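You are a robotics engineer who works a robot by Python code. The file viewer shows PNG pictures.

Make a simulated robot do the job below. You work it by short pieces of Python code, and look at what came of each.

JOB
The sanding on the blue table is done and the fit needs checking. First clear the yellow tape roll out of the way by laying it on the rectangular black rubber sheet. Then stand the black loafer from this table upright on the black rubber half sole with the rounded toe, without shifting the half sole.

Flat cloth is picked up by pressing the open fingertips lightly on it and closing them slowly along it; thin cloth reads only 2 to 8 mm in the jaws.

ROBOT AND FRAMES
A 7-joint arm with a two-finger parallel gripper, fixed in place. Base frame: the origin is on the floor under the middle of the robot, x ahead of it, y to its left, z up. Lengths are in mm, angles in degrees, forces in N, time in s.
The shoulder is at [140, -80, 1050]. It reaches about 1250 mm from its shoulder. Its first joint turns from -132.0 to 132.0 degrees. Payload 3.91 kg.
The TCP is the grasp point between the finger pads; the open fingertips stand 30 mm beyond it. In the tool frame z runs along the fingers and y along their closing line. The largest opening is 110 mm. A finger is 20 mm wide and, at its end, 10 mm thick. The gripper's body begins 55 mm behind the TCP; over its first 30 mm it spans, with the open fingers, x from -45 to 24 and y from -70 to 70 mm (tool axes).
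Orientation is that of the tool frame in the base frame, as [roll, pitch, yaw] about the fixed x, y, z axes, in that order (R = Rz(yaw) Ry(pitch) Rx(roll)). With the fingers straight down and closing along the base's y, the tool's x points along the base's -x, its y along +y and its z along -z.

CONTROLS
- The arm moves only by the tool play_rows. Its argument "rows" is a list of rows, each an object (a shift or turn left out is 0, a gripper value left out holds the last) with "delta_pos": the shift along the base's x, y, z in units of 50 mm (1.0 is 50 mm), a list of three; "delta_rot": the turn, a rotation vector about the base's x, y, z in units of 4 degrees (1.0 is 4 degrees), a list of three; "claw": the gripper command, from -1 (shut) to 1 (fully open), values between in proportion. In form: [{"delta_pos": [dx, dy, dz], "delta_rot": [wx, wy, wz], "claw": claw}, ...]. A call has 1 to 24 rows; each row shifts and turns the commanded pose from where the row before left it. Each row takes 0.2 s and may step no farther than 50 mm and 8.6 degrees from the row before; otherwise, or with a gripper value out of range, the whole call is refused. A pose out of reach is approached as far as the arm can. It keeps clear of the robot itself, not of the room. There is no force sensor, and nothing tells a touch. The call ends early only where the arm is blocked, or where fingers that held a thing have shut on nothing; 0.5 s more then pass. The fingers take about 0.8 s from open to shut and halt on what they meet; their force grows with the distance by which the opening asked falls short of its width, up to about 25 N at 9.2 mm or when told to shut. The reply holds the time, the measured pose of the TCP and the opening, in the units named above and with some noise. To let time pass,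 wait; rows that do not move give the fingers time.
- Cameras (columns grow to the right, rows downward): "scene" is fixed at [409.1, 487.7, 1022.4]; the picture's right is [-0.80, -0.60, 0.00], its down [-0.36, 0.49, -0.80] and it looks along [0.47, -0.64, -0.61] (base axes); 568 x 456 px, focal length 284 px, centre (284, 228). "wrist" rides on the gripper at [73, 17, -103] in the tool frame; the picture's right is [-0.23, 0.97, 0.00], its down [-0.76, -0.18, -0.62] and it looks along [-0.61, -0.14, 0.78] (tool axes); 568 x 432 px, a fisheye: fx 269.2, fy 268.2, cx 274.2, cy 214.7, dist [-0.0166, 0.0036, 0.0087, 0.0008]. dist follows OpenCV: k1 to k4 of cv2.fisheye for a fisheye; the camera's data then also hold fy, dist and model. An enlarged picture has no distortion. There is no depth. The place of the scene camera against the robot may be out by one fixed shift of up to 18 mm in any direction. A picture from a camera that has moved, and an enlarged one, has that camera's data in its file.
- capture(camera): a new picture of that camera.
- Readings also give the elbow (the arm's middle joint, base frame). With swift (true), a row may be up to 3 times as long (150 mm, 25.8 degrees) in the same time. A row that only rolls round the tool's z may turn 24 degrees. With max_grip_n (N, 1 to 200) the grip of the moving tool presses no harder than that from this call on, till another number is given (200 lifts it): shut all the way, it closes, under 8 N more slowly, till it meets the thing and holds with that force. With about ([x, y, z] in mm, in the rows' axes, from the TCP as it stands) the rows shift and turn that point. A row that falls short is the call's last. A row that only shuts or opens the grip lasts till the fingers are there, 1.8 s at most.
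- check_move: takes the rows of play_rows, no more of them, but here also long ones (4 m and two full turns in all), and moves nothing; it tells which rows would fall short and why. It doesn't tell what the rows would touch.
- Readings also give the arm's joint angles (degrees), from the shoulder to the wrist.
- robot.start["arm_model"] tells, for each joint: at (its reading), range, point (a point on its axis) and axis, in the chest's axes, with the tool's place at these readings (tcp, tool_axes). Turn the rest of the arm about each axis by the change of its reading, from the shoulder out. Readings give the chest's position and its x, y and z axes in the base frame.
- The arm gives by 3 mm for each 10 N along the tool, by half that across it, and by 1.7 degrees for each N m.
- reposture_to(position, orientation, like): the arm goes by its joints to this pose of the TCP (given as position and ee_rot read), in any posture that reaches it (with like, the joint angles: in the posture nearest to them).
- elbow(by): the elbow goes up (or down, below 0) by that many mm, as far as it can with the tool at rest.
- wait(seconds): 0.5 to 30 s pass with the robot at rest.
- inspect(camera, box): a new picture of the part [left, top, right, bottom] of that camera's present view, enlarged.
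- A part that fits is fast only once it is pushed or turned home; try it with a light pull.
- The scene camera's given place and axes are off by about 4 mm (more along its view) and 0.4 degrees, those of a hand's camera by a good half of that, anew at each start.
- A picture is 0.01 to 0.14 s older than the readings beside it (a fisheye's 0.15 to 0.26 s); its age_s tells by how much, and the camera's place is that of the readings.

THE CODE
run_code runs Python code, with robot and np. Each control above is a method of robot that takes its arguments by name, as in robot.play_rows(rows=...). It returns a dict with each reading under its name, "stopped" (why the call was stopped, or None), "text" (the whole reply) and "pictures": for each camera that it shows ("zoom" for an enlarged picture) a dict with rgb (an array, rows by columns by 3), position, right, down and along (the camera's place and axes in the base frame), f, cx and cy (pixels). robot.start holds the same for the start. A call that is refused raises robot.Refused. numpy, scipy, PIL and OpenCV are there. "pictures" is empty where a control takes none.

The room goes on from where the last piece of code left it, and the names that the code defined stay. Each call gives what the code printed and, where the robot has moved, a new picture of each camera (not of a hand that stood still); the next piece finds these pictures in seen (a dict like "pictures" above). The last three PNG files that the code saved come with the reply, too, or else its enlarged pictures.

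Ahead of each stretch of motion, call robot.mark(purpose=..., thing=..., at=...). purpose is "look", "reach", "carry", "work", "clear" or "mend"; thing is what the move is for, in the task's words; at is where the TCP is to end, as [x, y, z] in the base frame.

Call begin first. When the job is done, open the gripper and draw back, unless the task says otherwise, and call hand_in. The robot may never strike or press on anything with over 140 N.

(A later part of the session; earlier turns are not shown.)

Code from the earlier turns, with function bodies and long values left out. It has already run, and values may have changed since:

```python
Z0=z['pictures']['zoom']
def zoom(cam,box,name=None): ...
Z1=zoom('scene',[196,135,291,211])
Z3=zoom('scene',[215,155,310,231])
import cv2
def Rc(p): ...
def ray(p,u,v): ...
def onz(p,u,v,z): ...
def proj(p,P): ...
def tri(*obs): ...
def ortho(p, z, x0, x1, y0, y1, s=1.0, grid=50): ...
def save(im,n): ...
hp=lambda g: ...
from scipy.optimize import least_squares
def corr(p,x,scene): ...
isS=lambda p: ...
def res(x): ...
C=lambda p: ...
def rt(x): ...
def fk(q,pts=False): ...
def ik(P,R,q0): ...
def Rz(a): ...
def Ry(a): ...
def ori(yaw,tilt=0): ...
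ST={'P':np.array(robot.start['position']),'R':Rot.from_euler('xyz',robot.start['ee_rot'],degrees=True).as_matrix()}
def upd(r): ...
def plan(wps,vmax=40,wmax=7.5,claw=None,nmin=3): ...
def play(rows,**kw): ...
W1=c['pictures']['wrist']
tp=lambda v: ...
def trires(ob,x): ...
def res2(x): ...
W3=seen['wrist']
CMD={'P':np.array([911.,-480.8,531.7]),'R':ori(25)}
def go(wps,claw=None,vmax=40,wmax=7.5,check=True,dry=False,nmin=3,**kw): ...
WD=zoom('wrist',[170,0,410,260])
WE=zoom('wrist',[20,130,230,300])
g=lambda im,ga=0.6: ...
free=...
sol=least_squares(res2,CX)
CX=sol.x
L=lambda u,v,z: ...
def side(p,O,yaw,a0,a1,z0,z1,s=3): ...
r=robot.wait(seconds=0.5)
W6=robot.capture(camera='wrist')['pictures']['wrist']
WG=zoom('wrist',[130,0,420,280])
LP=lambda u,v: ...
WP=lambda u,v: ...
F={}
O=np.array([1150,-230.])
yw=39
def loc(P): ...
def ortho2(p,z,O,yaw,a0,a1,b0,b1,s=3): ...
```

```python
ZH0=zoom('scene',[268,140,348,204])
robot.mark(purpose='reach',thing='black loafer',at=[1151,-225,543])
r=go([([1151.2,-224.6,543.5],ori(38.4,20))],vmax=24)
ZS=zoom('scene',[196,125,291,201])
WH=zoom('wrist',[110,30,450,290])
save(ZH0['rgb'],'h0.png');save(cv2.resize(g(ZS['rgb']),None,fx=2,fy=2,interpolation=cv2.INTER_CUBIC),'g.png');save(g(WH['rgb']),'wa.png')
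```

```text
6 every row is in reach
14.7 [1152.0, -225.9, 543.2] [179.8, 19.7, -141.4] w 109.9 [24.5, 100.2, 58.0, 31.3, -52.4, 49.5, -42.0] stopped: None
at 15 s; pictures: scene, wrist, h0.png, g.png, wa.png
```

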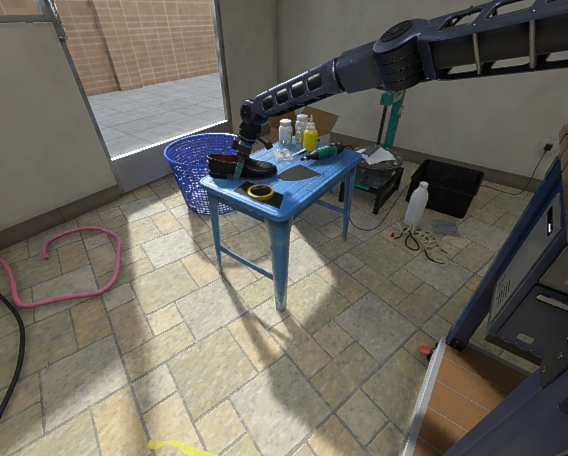

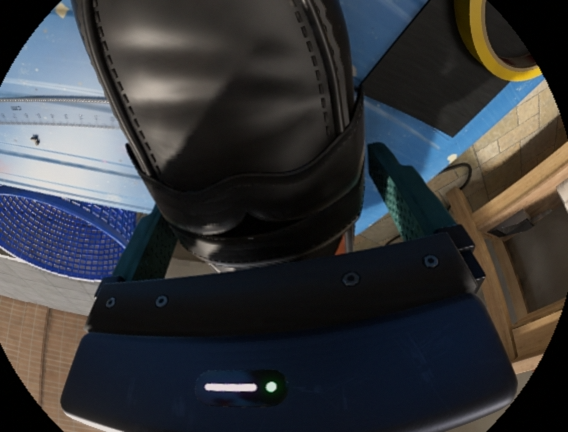

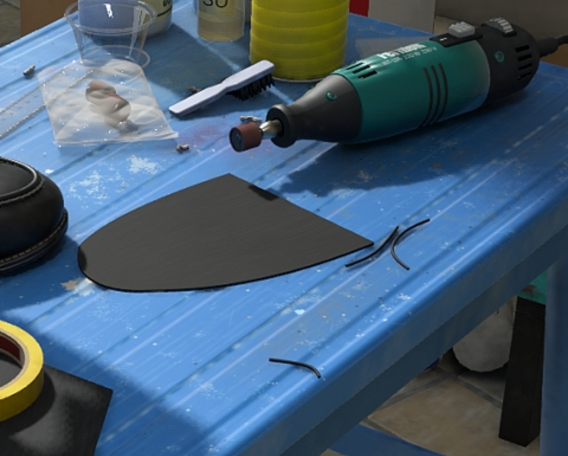

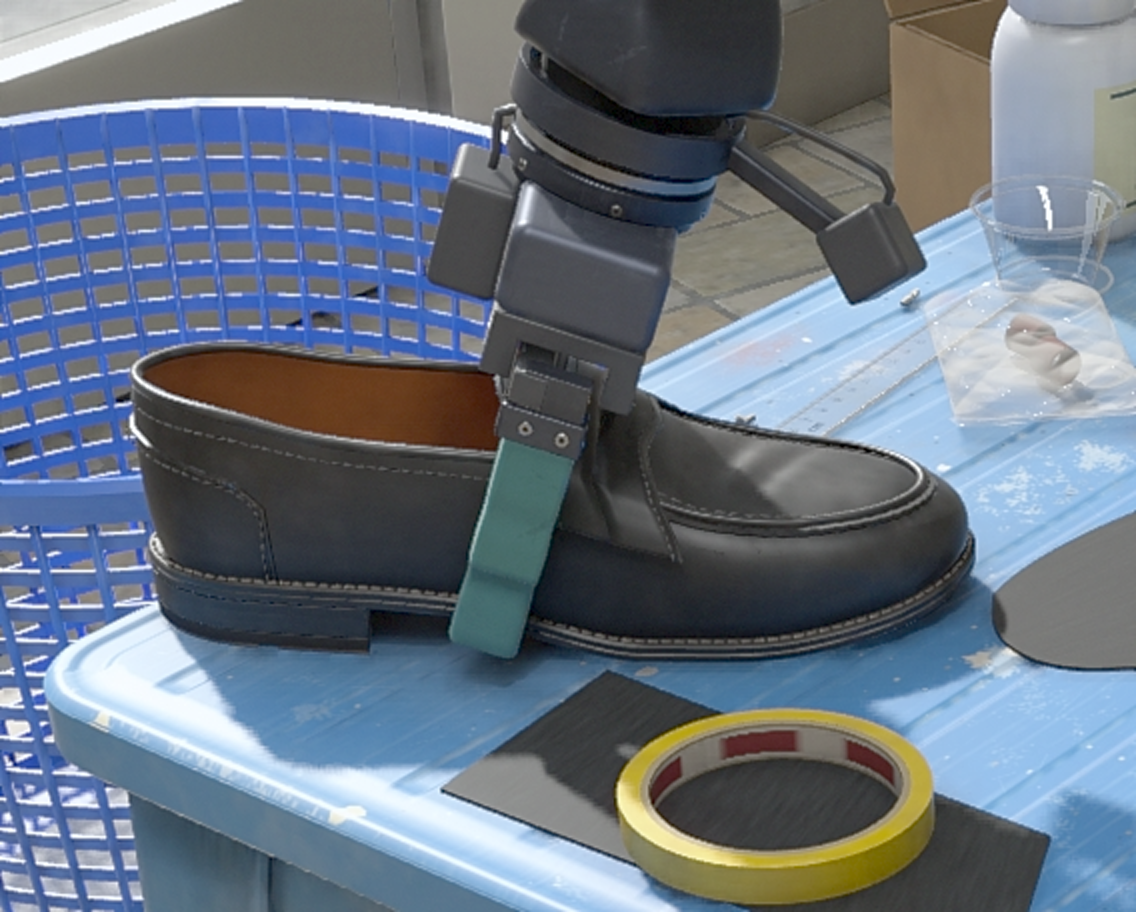

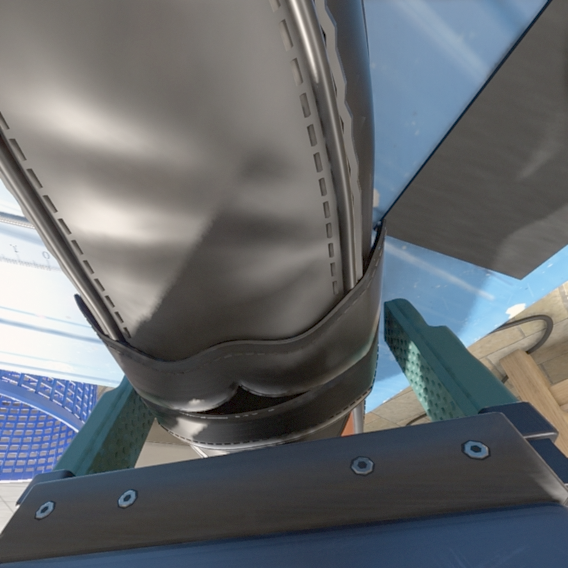

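```python
r=play([{'claw':-1}],max_grip_n=25)
r=robot.wait(seconds=0.5);upd(r)
GP,GR=ST['P'].copy(),ST['R'].copy()
W7=robot.capture(camera='wrist')['pictures']['wrist']
ZS2=zoom('scene',[196,125,291,201])
save(cv2.resize(g(ZS2['rgb']),None,fx=2,fy=2,interpolation=cv2.INTER_CUBIC),'g.png')
A=onz(C(ZH0),229,173,501.5);B=onz(C(ZH0),374,243,501.5);print(A,B)
M=(A+B)/2;e=(A-B)/np.linalg.norm(A-B);dH=np.array([-e[1],e[0],0]);print(M,np.degrees(np.arctan2(dH[1],dH[0])))
half=np.array([(-139,0),(-136,14),(-125,27),(-105,40),(-75,48),(-45,49),(-20,45),(10,40),(56,37),(85,35),(112,26),(124,14),(128,0)],float)
outl=np.vstack([half,half[::-1]*[1,-1]])
def shoe(cen,yaw,z):  # yaw = direction of the heel, cen = middle of the loafer
    c,s=np.cos(np.radians(yaw)),np.sin(np.radians(yaw));a=outl[:,0]+5.5;b=outl[:,1]
    return np.c_[cen[0]+a*c-b*s,cen[1]+a*s+b*c,np.full(len(a),z)]
cen=M+72*dH-2*e;ywp=-104.5;print(cen)
ims=[]
for p,z in ((ZH0,501.5),(W3,524.5)):
    im=ortho(C(p),z,860,1080,-600,-180,2.4,grid=20)
    S=shoe(cen,ywp,z);cv2.polylines(im,[np.c_[(-180-S[:,1])*2.4,(1080-S[:,0])*2.4].astype(np.int32)],True,(255,0,0),1);ims.append(im)
save(np.vstack(ims),'o1.png')
```

```text
16.0 [1151.9, -225.5, 542.8] [179.7, 19.8, -141.8] w 81.3 [24.4, 100.1, 57.8, 31.3, -52.3, 49.5, -41.7] stopped: None
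16.5 [1151.7, -225.5, 542.8] [179.7, 19.7, -141.7] w 81.3 [24.4, 100.1, 57.8, 31.3, -52.3, 49.5, -41.7] stopped: None
[1016.897904   -440.42713142  501.5       ] [ 902.08498583 -413.71597817  501.5       ]
[ 959.49144491 -427.07155479  501.5       ] 76.9031480259459
[ 973.85850921 -356.49119305  501.5       ]
at 17 s; pictures: scene, wrist, g.png, o1.png
```

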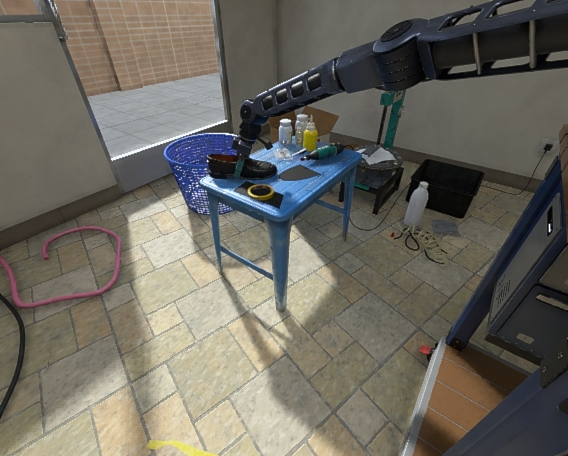

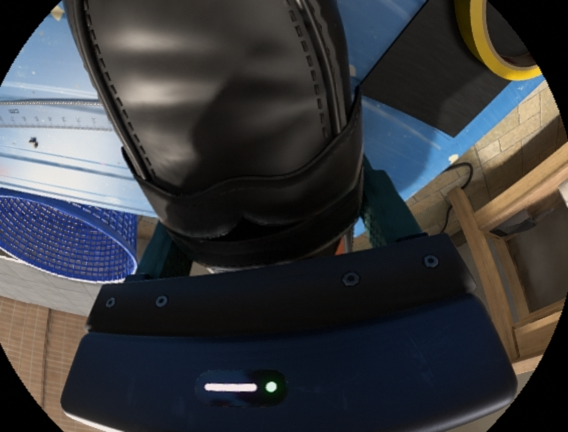

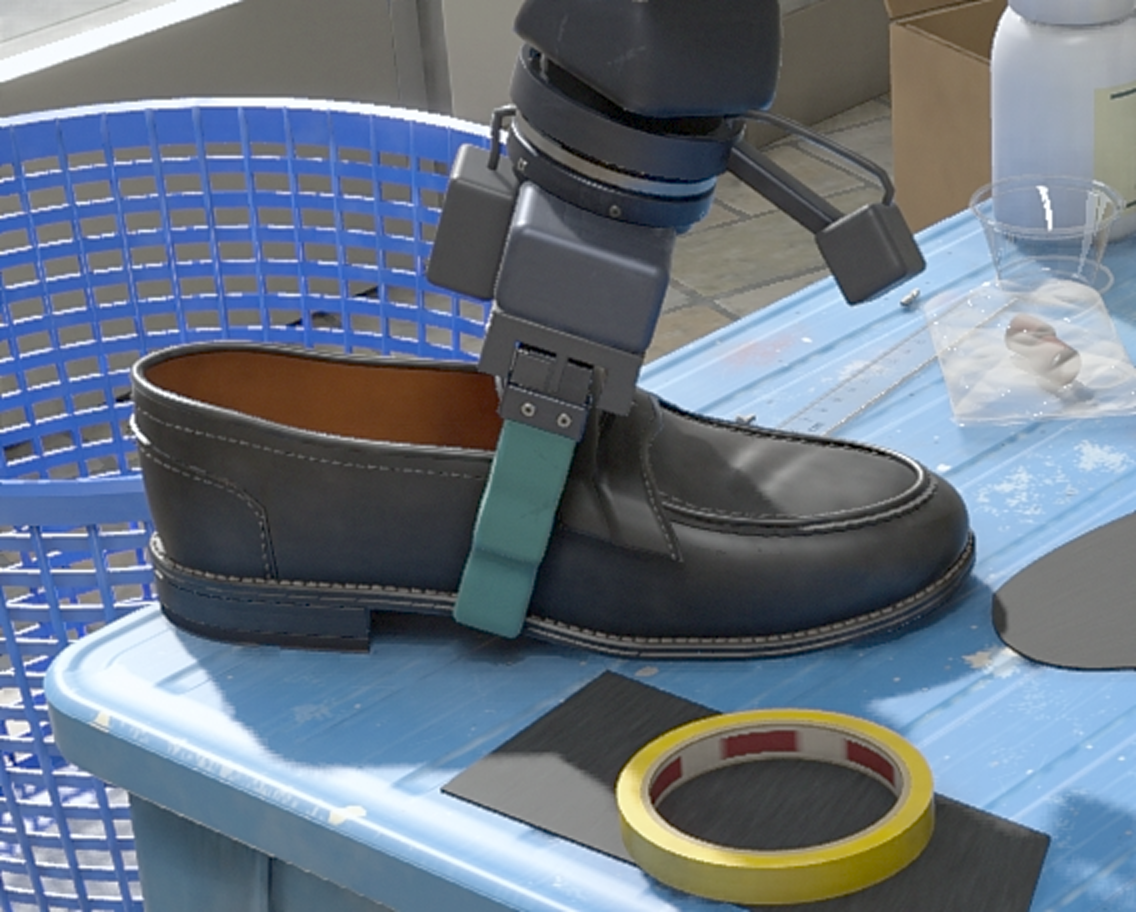

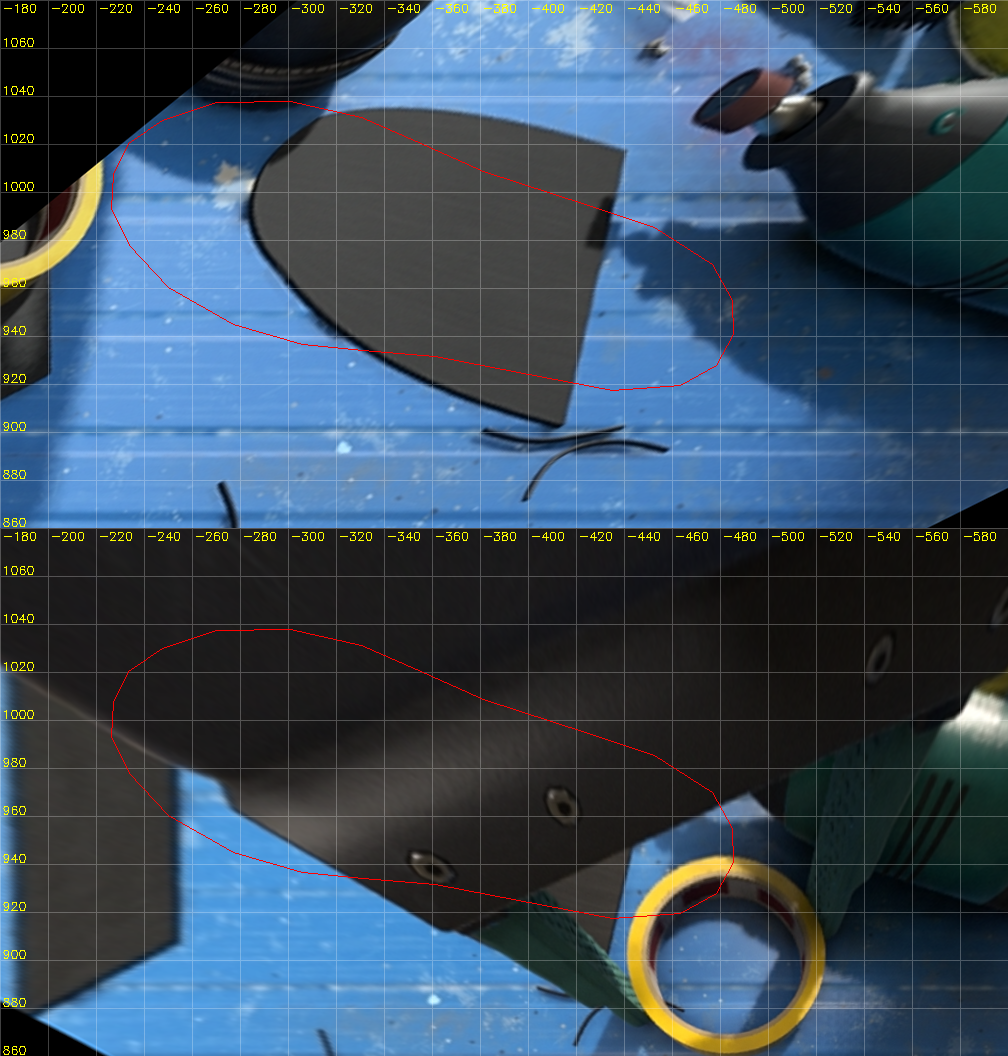

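```python
cen=M+72*dH-3*e;ywp=-105.0
im=ortho(C(W1),524.5,860,1080,-600,-180,2.4,grid=20)
S=shoe(cen,ywp,0);cv2.polylines(im,[np.c_[(-180-S[:,1])*2.4,(1080-S[:,0])*2.4].astype(np.int32)],True,(255,0,0),1);save(im,'o1.png')
PL=np.r_[cen[:2]+9.7*np.array([np.cos(np.radians(ywp)),np.sin(np.radians(ywp))]),544.3];print(PL)
robot.mark(purpose='carry',thing='black loafer',at=PL.round(1).tolist())
r=go([([1151.2,-224.6,563],None),([1138,-233,605],None)],vmax=22)
ZS3=zoom('scene',[196,120,291,196])
save(cv2.resize(g(ZS3['rgb']),None,fx=2,fy=2,interpolation=cv2.INTER_CUBIC),'g.png')
carry=[([1085,-275,628],ori(-10,20)),([1005,-338,626],ori(-75,20)),([PL[0],PL[1],597],ori(ywp,20))]
out=go(carry,dry=True)
```

```text
[ 970.37397605 -365.63407577  544.3       ]
4 every row is in reach
17.8 [1138.5, -232.9, 605.7] [179.8, 19.8, -141.7] w 81.2 [30.2, 93.5, 57.3, 44.4, -55.3, 48.3, -35.0] stopped: None
20 every row is in reach
at 18 s; pictures: scene, wrist, o1.png, g.png
```

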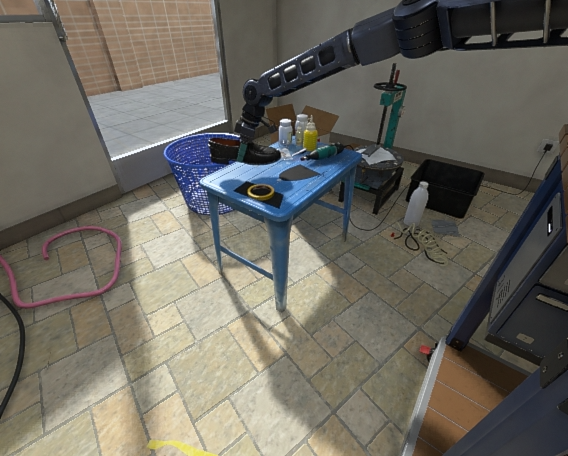

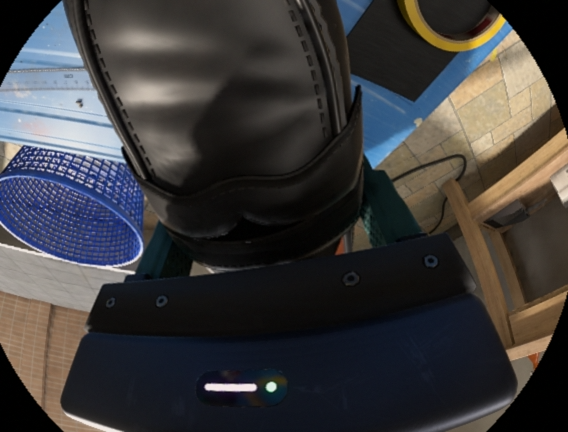

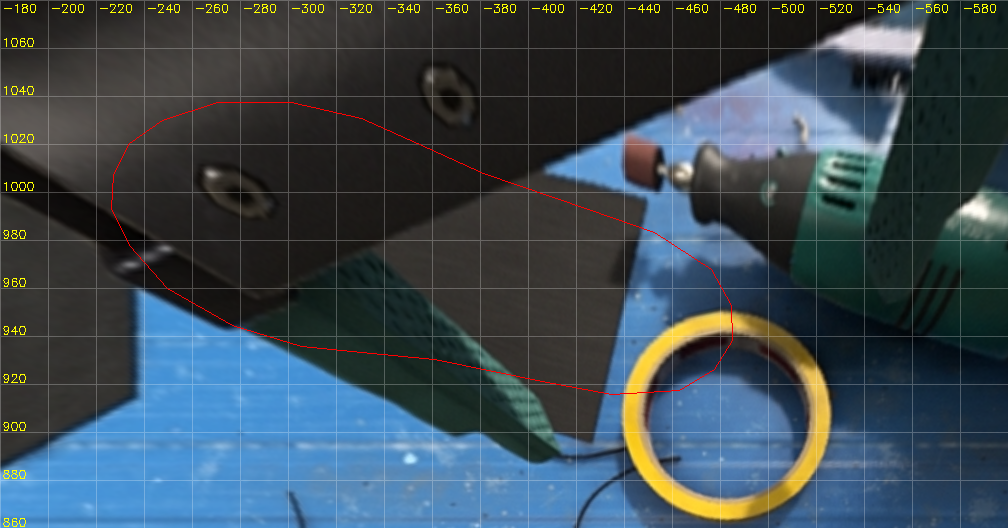

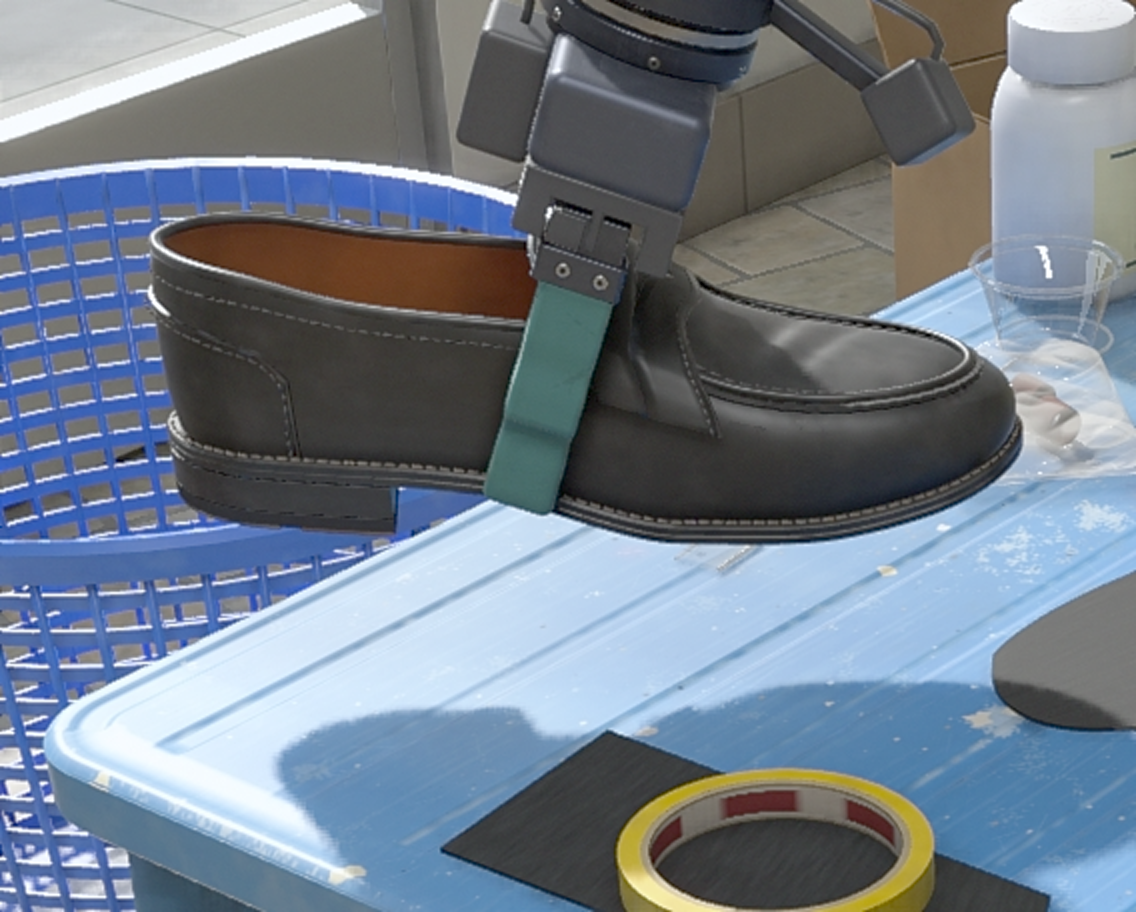

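```python
robot.mark(purpose='carry',thing='black loafer',at=PL.round(1).tolist())
r=go(carry)
r=robot.wait(seconds=0.5);upd(r)
W8=robot.capture(camera='wrist')['pictures']['wrist']
ZS4=zoom('scene',[250,125,345,201])
im=g(ZS4['rgb']);im=cv2.resize(im,None,fx=2,fy=2,interpolation=cv2.INTER_CUBIC)
T=lambda P:(ST['R']@GR.T@(np.atleast_2d(P)-GP).T).T+ST['P']
for n in F:
    u,v=proj(C(ZS4),T(F[n]))[0]*2;cv2.circle(im,(int(u),int(v)),3,(255,0,0),-1);print(n,T(F[n]).round(1))
save(im,'g.png')
im=g(ortho(C(W8),524.5,860,1080,-600,-180,2.4,grid=20))
S=shoe(cen,ywp,0);cv2.polylines(im,[np.c_[(-180-S[:,1])*2.4,(1080-S[:,0])*2.4].astype(np.int32)],True,(255,0,0),1);save(im,'o1.png')
```

```text
20 every row is in reach
22.1 [971.4, -365.1, 596.3] [-179.9, 20.1, 75.3] w 81.2 [19.1, 74.6, 8.7, 67.6, -41.8, 45.7, 119.8] stopped: None
22.6 [971.4, -364.5, 596.1] [-179.9, 20.1, 75.3] w 81.2 [19.1, 74.6, 8.7, 67.5, -41.7, 45.7, 119.8] stopped: None
strapcorner [[1028.8 -327.5  586.1]]
slot [[ 979.6 -330.5  619.6]]
tongue [[ 967.1 -366.6  637.8]]
heeltop [[ 936.9 -480.6  631.6]]
topline [[1007.  -365.6  617.7]]
aprontoe [[1003.3 -243.4  594. ]]
strapfar [[ 937.7 -302.5  586.8]]
toplinefar [[ 941.3 -351.4  618.2]]
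at 23 s; pictures: scene, wrist, g.png, o1.png
```

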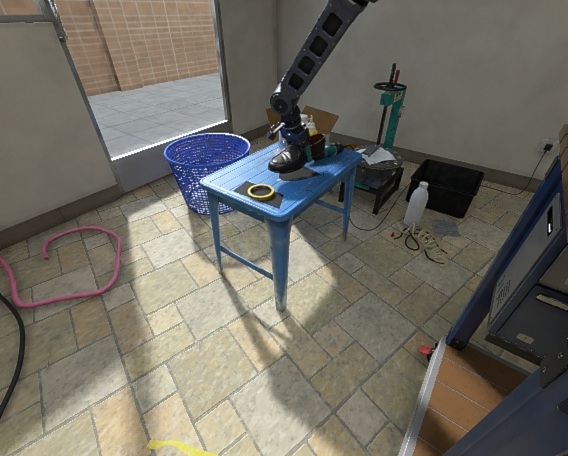

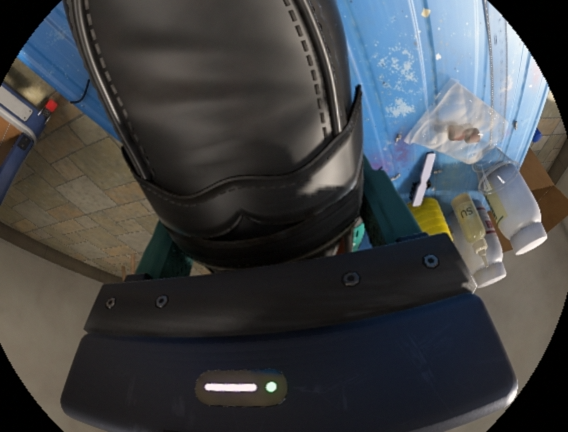

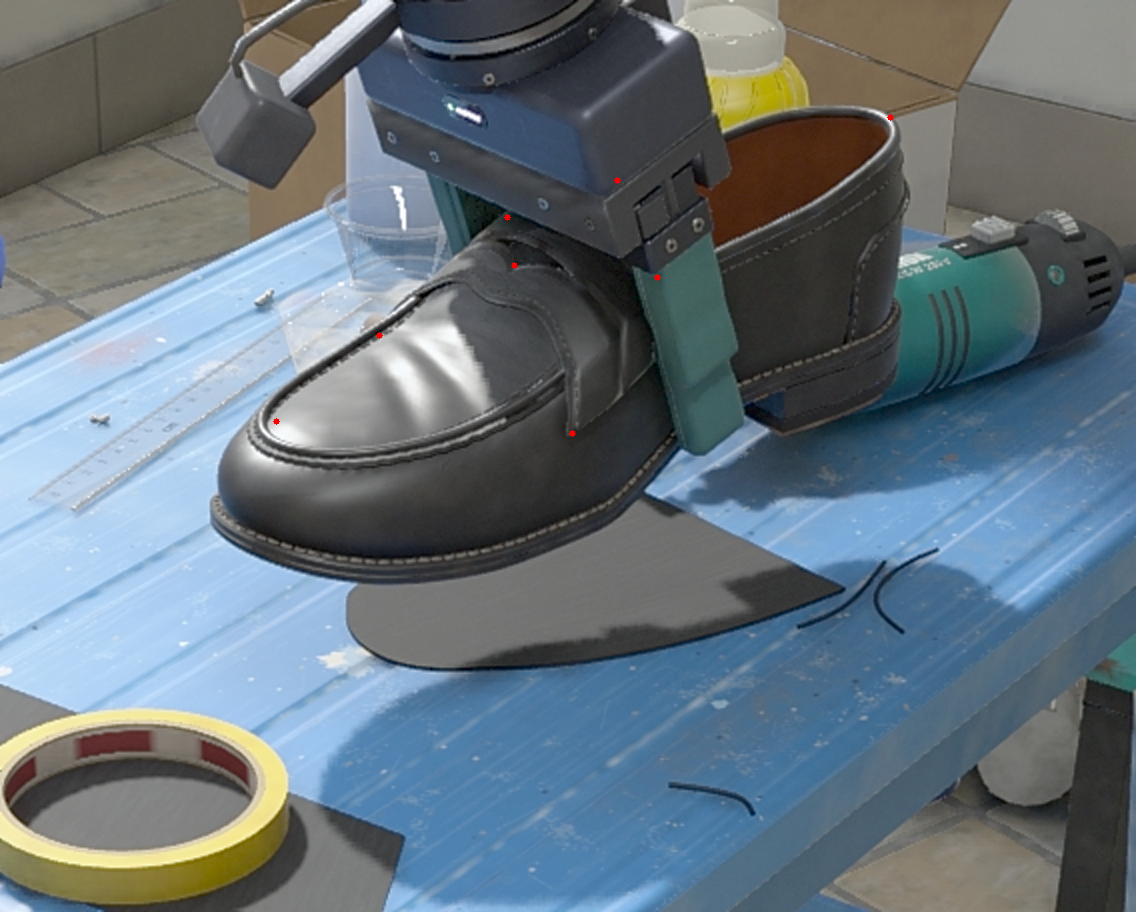

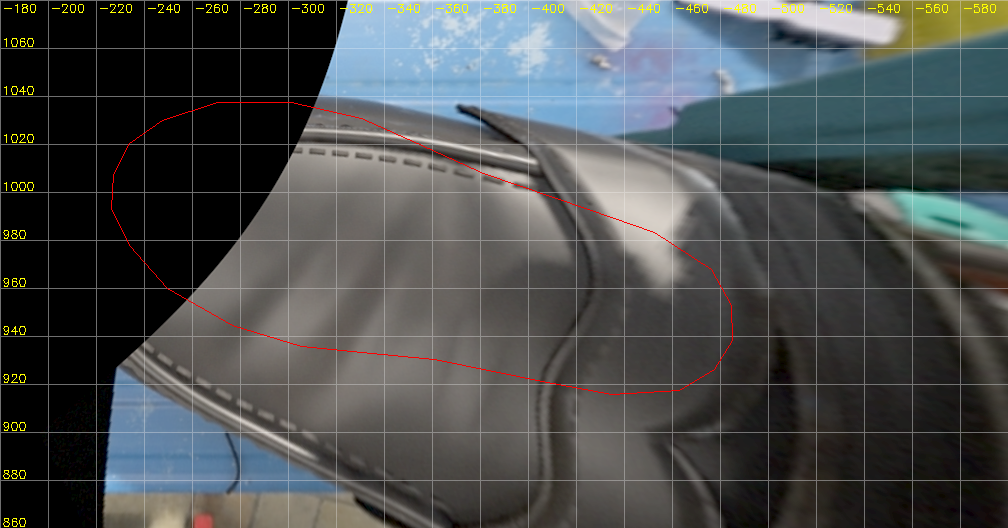

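```python
robot.mark(purpose='carry',thing='black loafer',at=PL.round(1).tolist())
steps=[6,12,13,9,5.5,3,2,1.5]
r=play([{'delta_pos':[0,0,-s/50]} for s in steps]);CMD['P'][2]-=sum(steps)
r=robot.wait(seconds=0.5);upd(r)
W9=robot.capture(camera='wrist')['pictures']['wrist']
ZS5=zoom('scene',[250,125,345,201])
save(cv2.resize(g(ZS5['rgb']),None,fx=2,fy=2,interpolation=cv2.INTER_CUBIC),'g.png')
```

```text
24.6 [967.9, -365.0, 545.4] [179.8, 19.8, 75.1] w 81.2 [18.5, 79.1, 7.5, 64.3, -41.3, 43.8, 119.9] stopped: None
25.1 [967.8, -365.0, 545.3] [179.8, 19.8, 75.1] w 81.2 [18.5, 79.1, 7.5, 64.3, -41.3, 43.8, 119.9] stopped: None
at 25 s; pictures: scene, wrist, g.png
```

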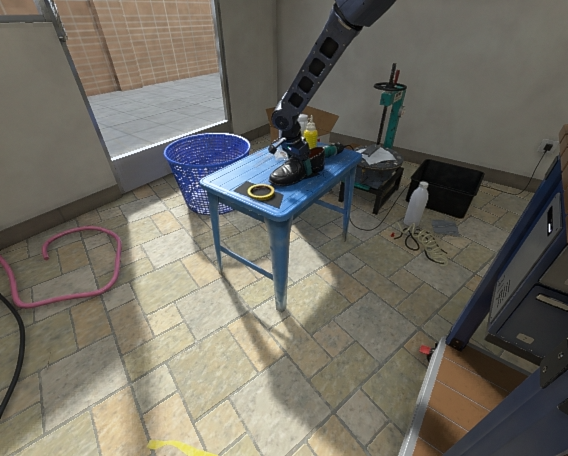

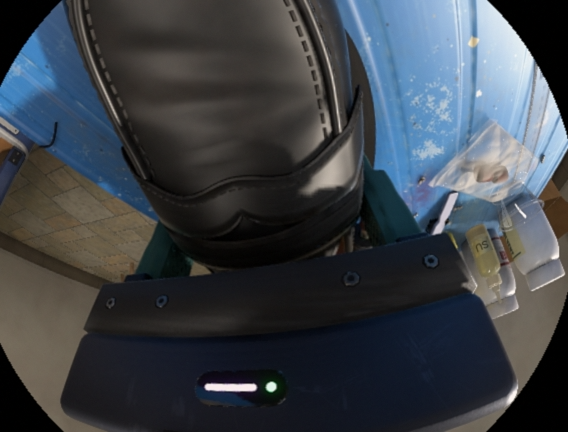

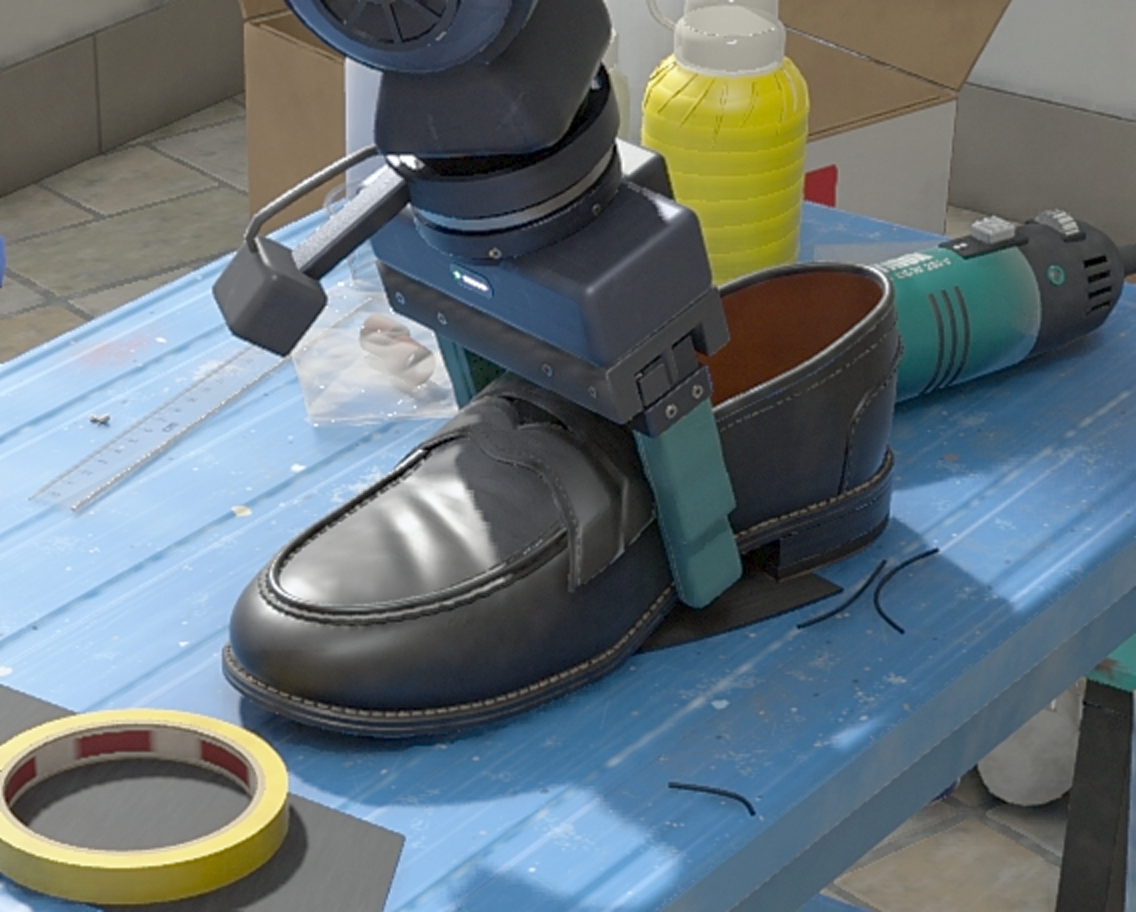

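```python
robot.mark(purpose='clear',thing='black loafer',at=[985,-305,700])
r=play([{'claw':0.42},{'claw':0.52},{'claw':0.7},{'claw':1}])
ZS6=zoom('scene',[250,125,345,201])
save(cv2.resize(g(ZS6['rgb']),None,fx=2,fy=2,interpolation=cv2.INTER_CUBIC),'g.png')
save(np.hstack([cv2.resize(g(Z['rgb'][255:335,370:470]),None,fx=4,fy=4,interpolation=cv2.INTER_CUBIC) for Z in (ZS4,ZS5,ZS6)]),'c.png')
```

```text
26.3 [968.8, -366.1, 543.0] [179.8, 19.8, 75.1] w 110.1 [18.5, 79.2, 7.5, 64.2, -41.2, 43.7, 119.9] stopped: None
at 26 s; pictures: scene, wrist, g.png, c.png
```

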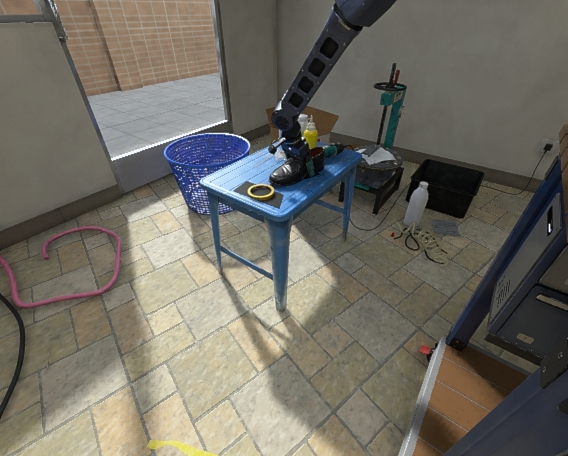

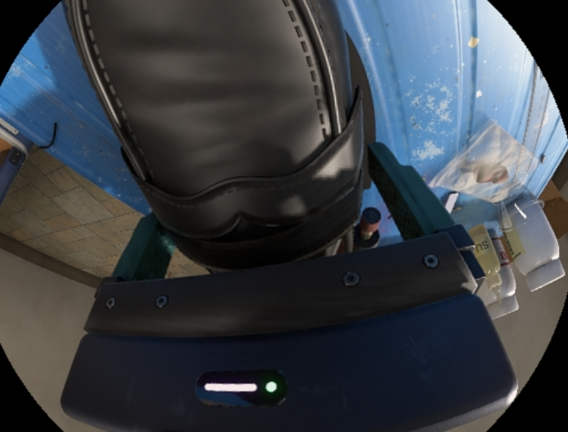

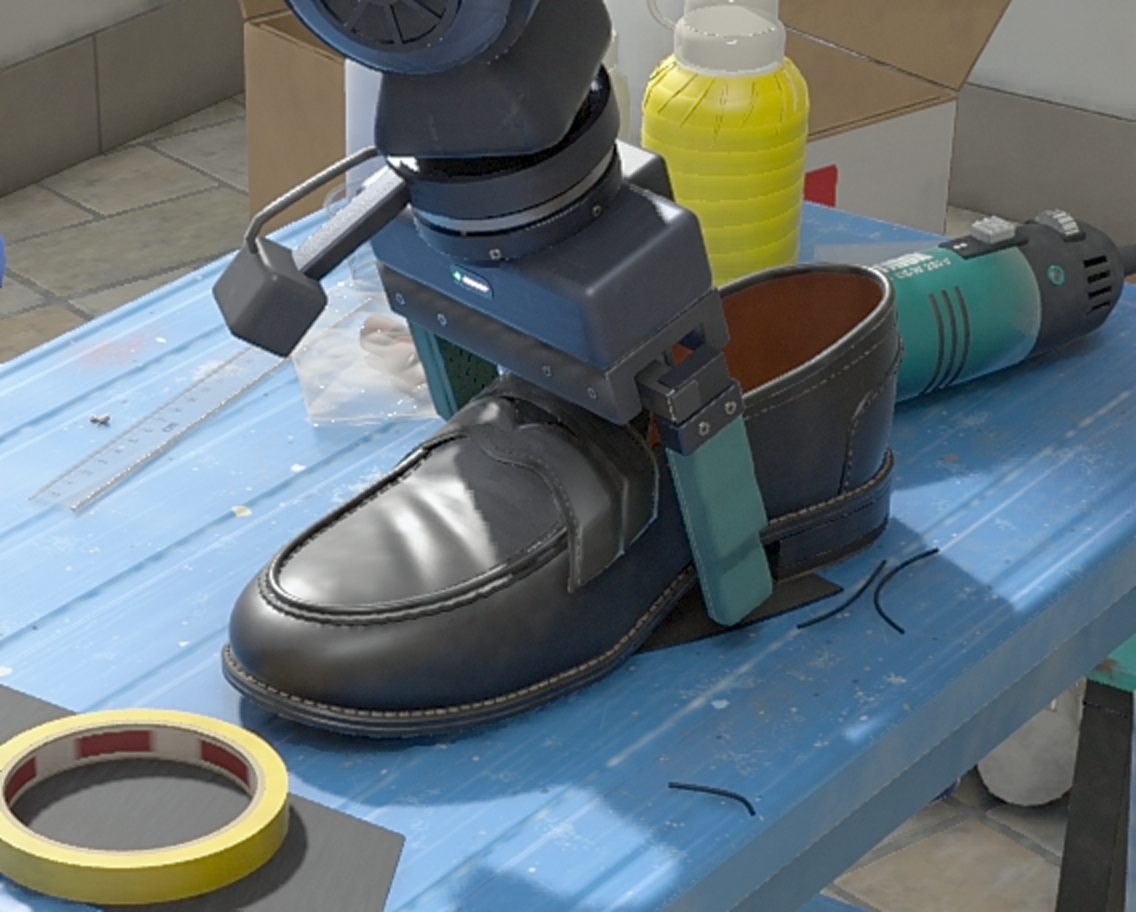

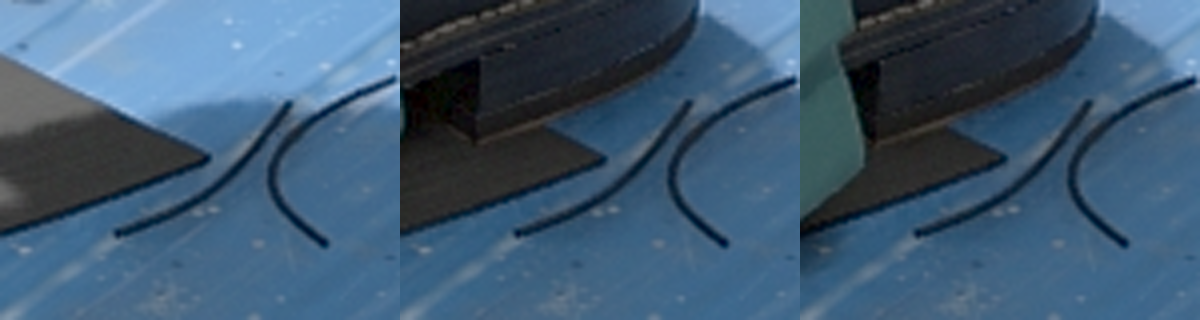

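```python
end=CMD['P']+np.array([0,0,165])+40*dH
robot.mark(purpose='clear',thing='black loafer',at=end.round(1).tolist())
r=go([(end,None)],vmax=34)
r=robot.wait(seconds=1.0);upd(r)
W10=robot.capture(camera='wrist')['pictures']['wrist']
ZE=zoom('scene',[190,100,380,250])
save(np.hstack([Z0['rgb'],ZE['rgb']]),'c.png')
ZS7=zoom('scene',[240,135,335,211])
im=cv2.resize(g(ZS7['rgb']),None,fx=2,fy=2,interpolation=cv2.INTER_CUBIC);save(im,'g.png')
save(np.vstack([g(ortho(C(p),501.5,860,1080,-540,-100,2.2,grid=20)) for p in (Z0,W10)]),'o1.png')
```

```text
7 every row is in reach
28.1 [979.7, -327.1, 709.7] [179.7, 19.8, 75.1] w 110.1 [17.8, 64.9, 10.3, 73.4, -39.6, 49.8, 119.7] stopped: None
29.1 [979.8, -327.4, 709.6] [179.8, 19.8, 75.1] w 110.1 [17.8, 65.0, 10.3, 73.4, -39.5, 49.9, 119.6] stopped: None
at 29 s; pictures: scene, wrist, c.png, g.png, o1.png
```

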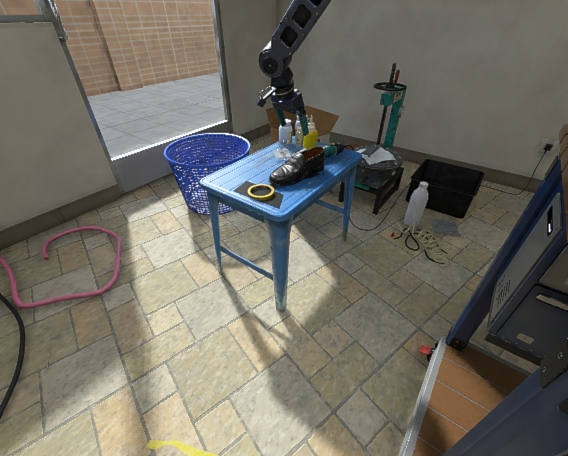

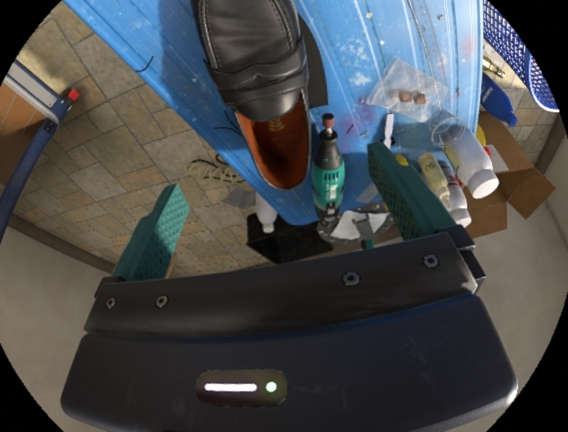

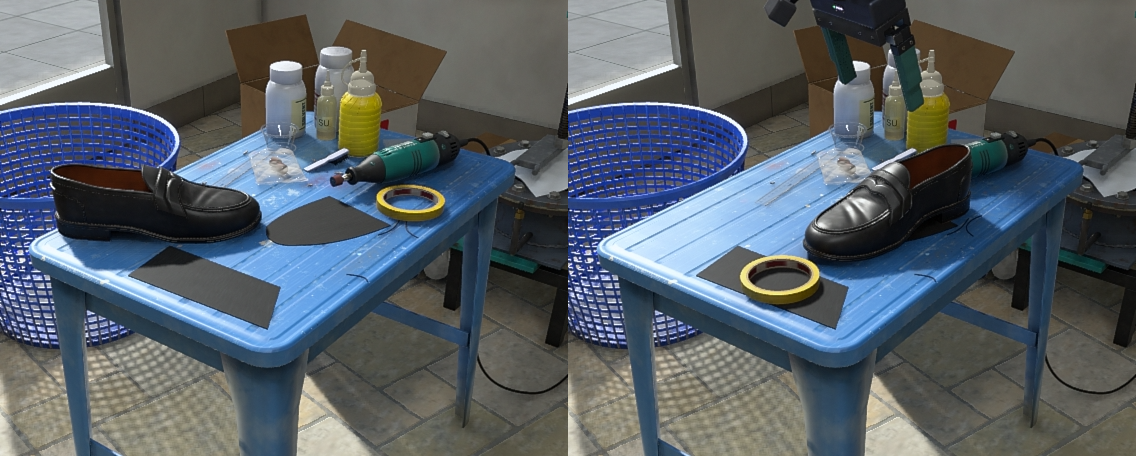

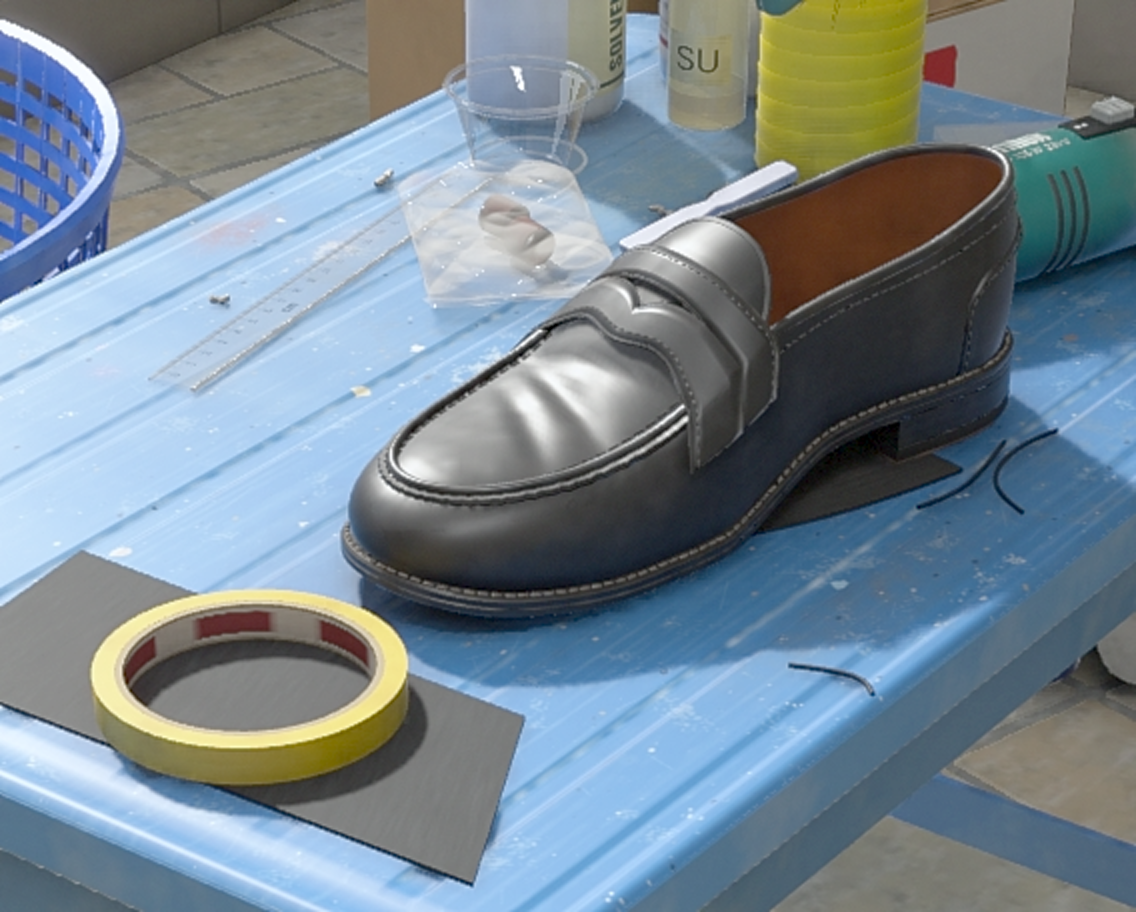

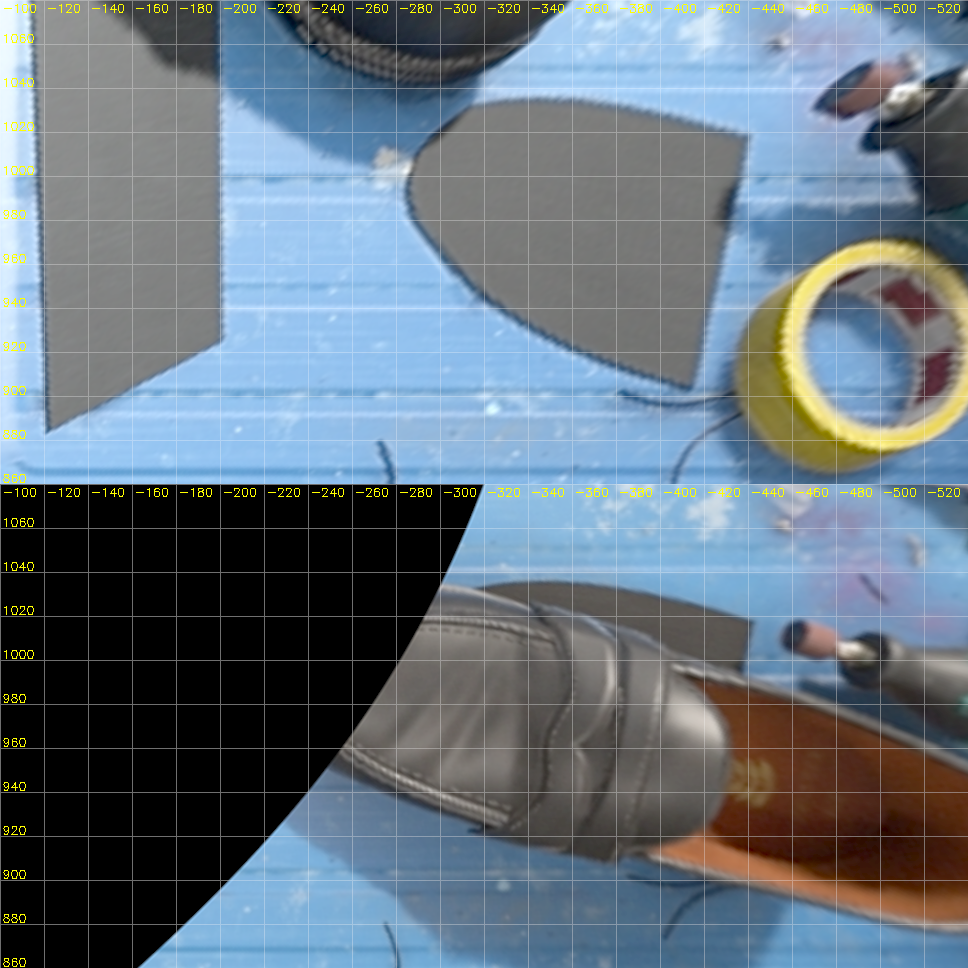

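Request:
hand_in()

```text
Handed in.
```

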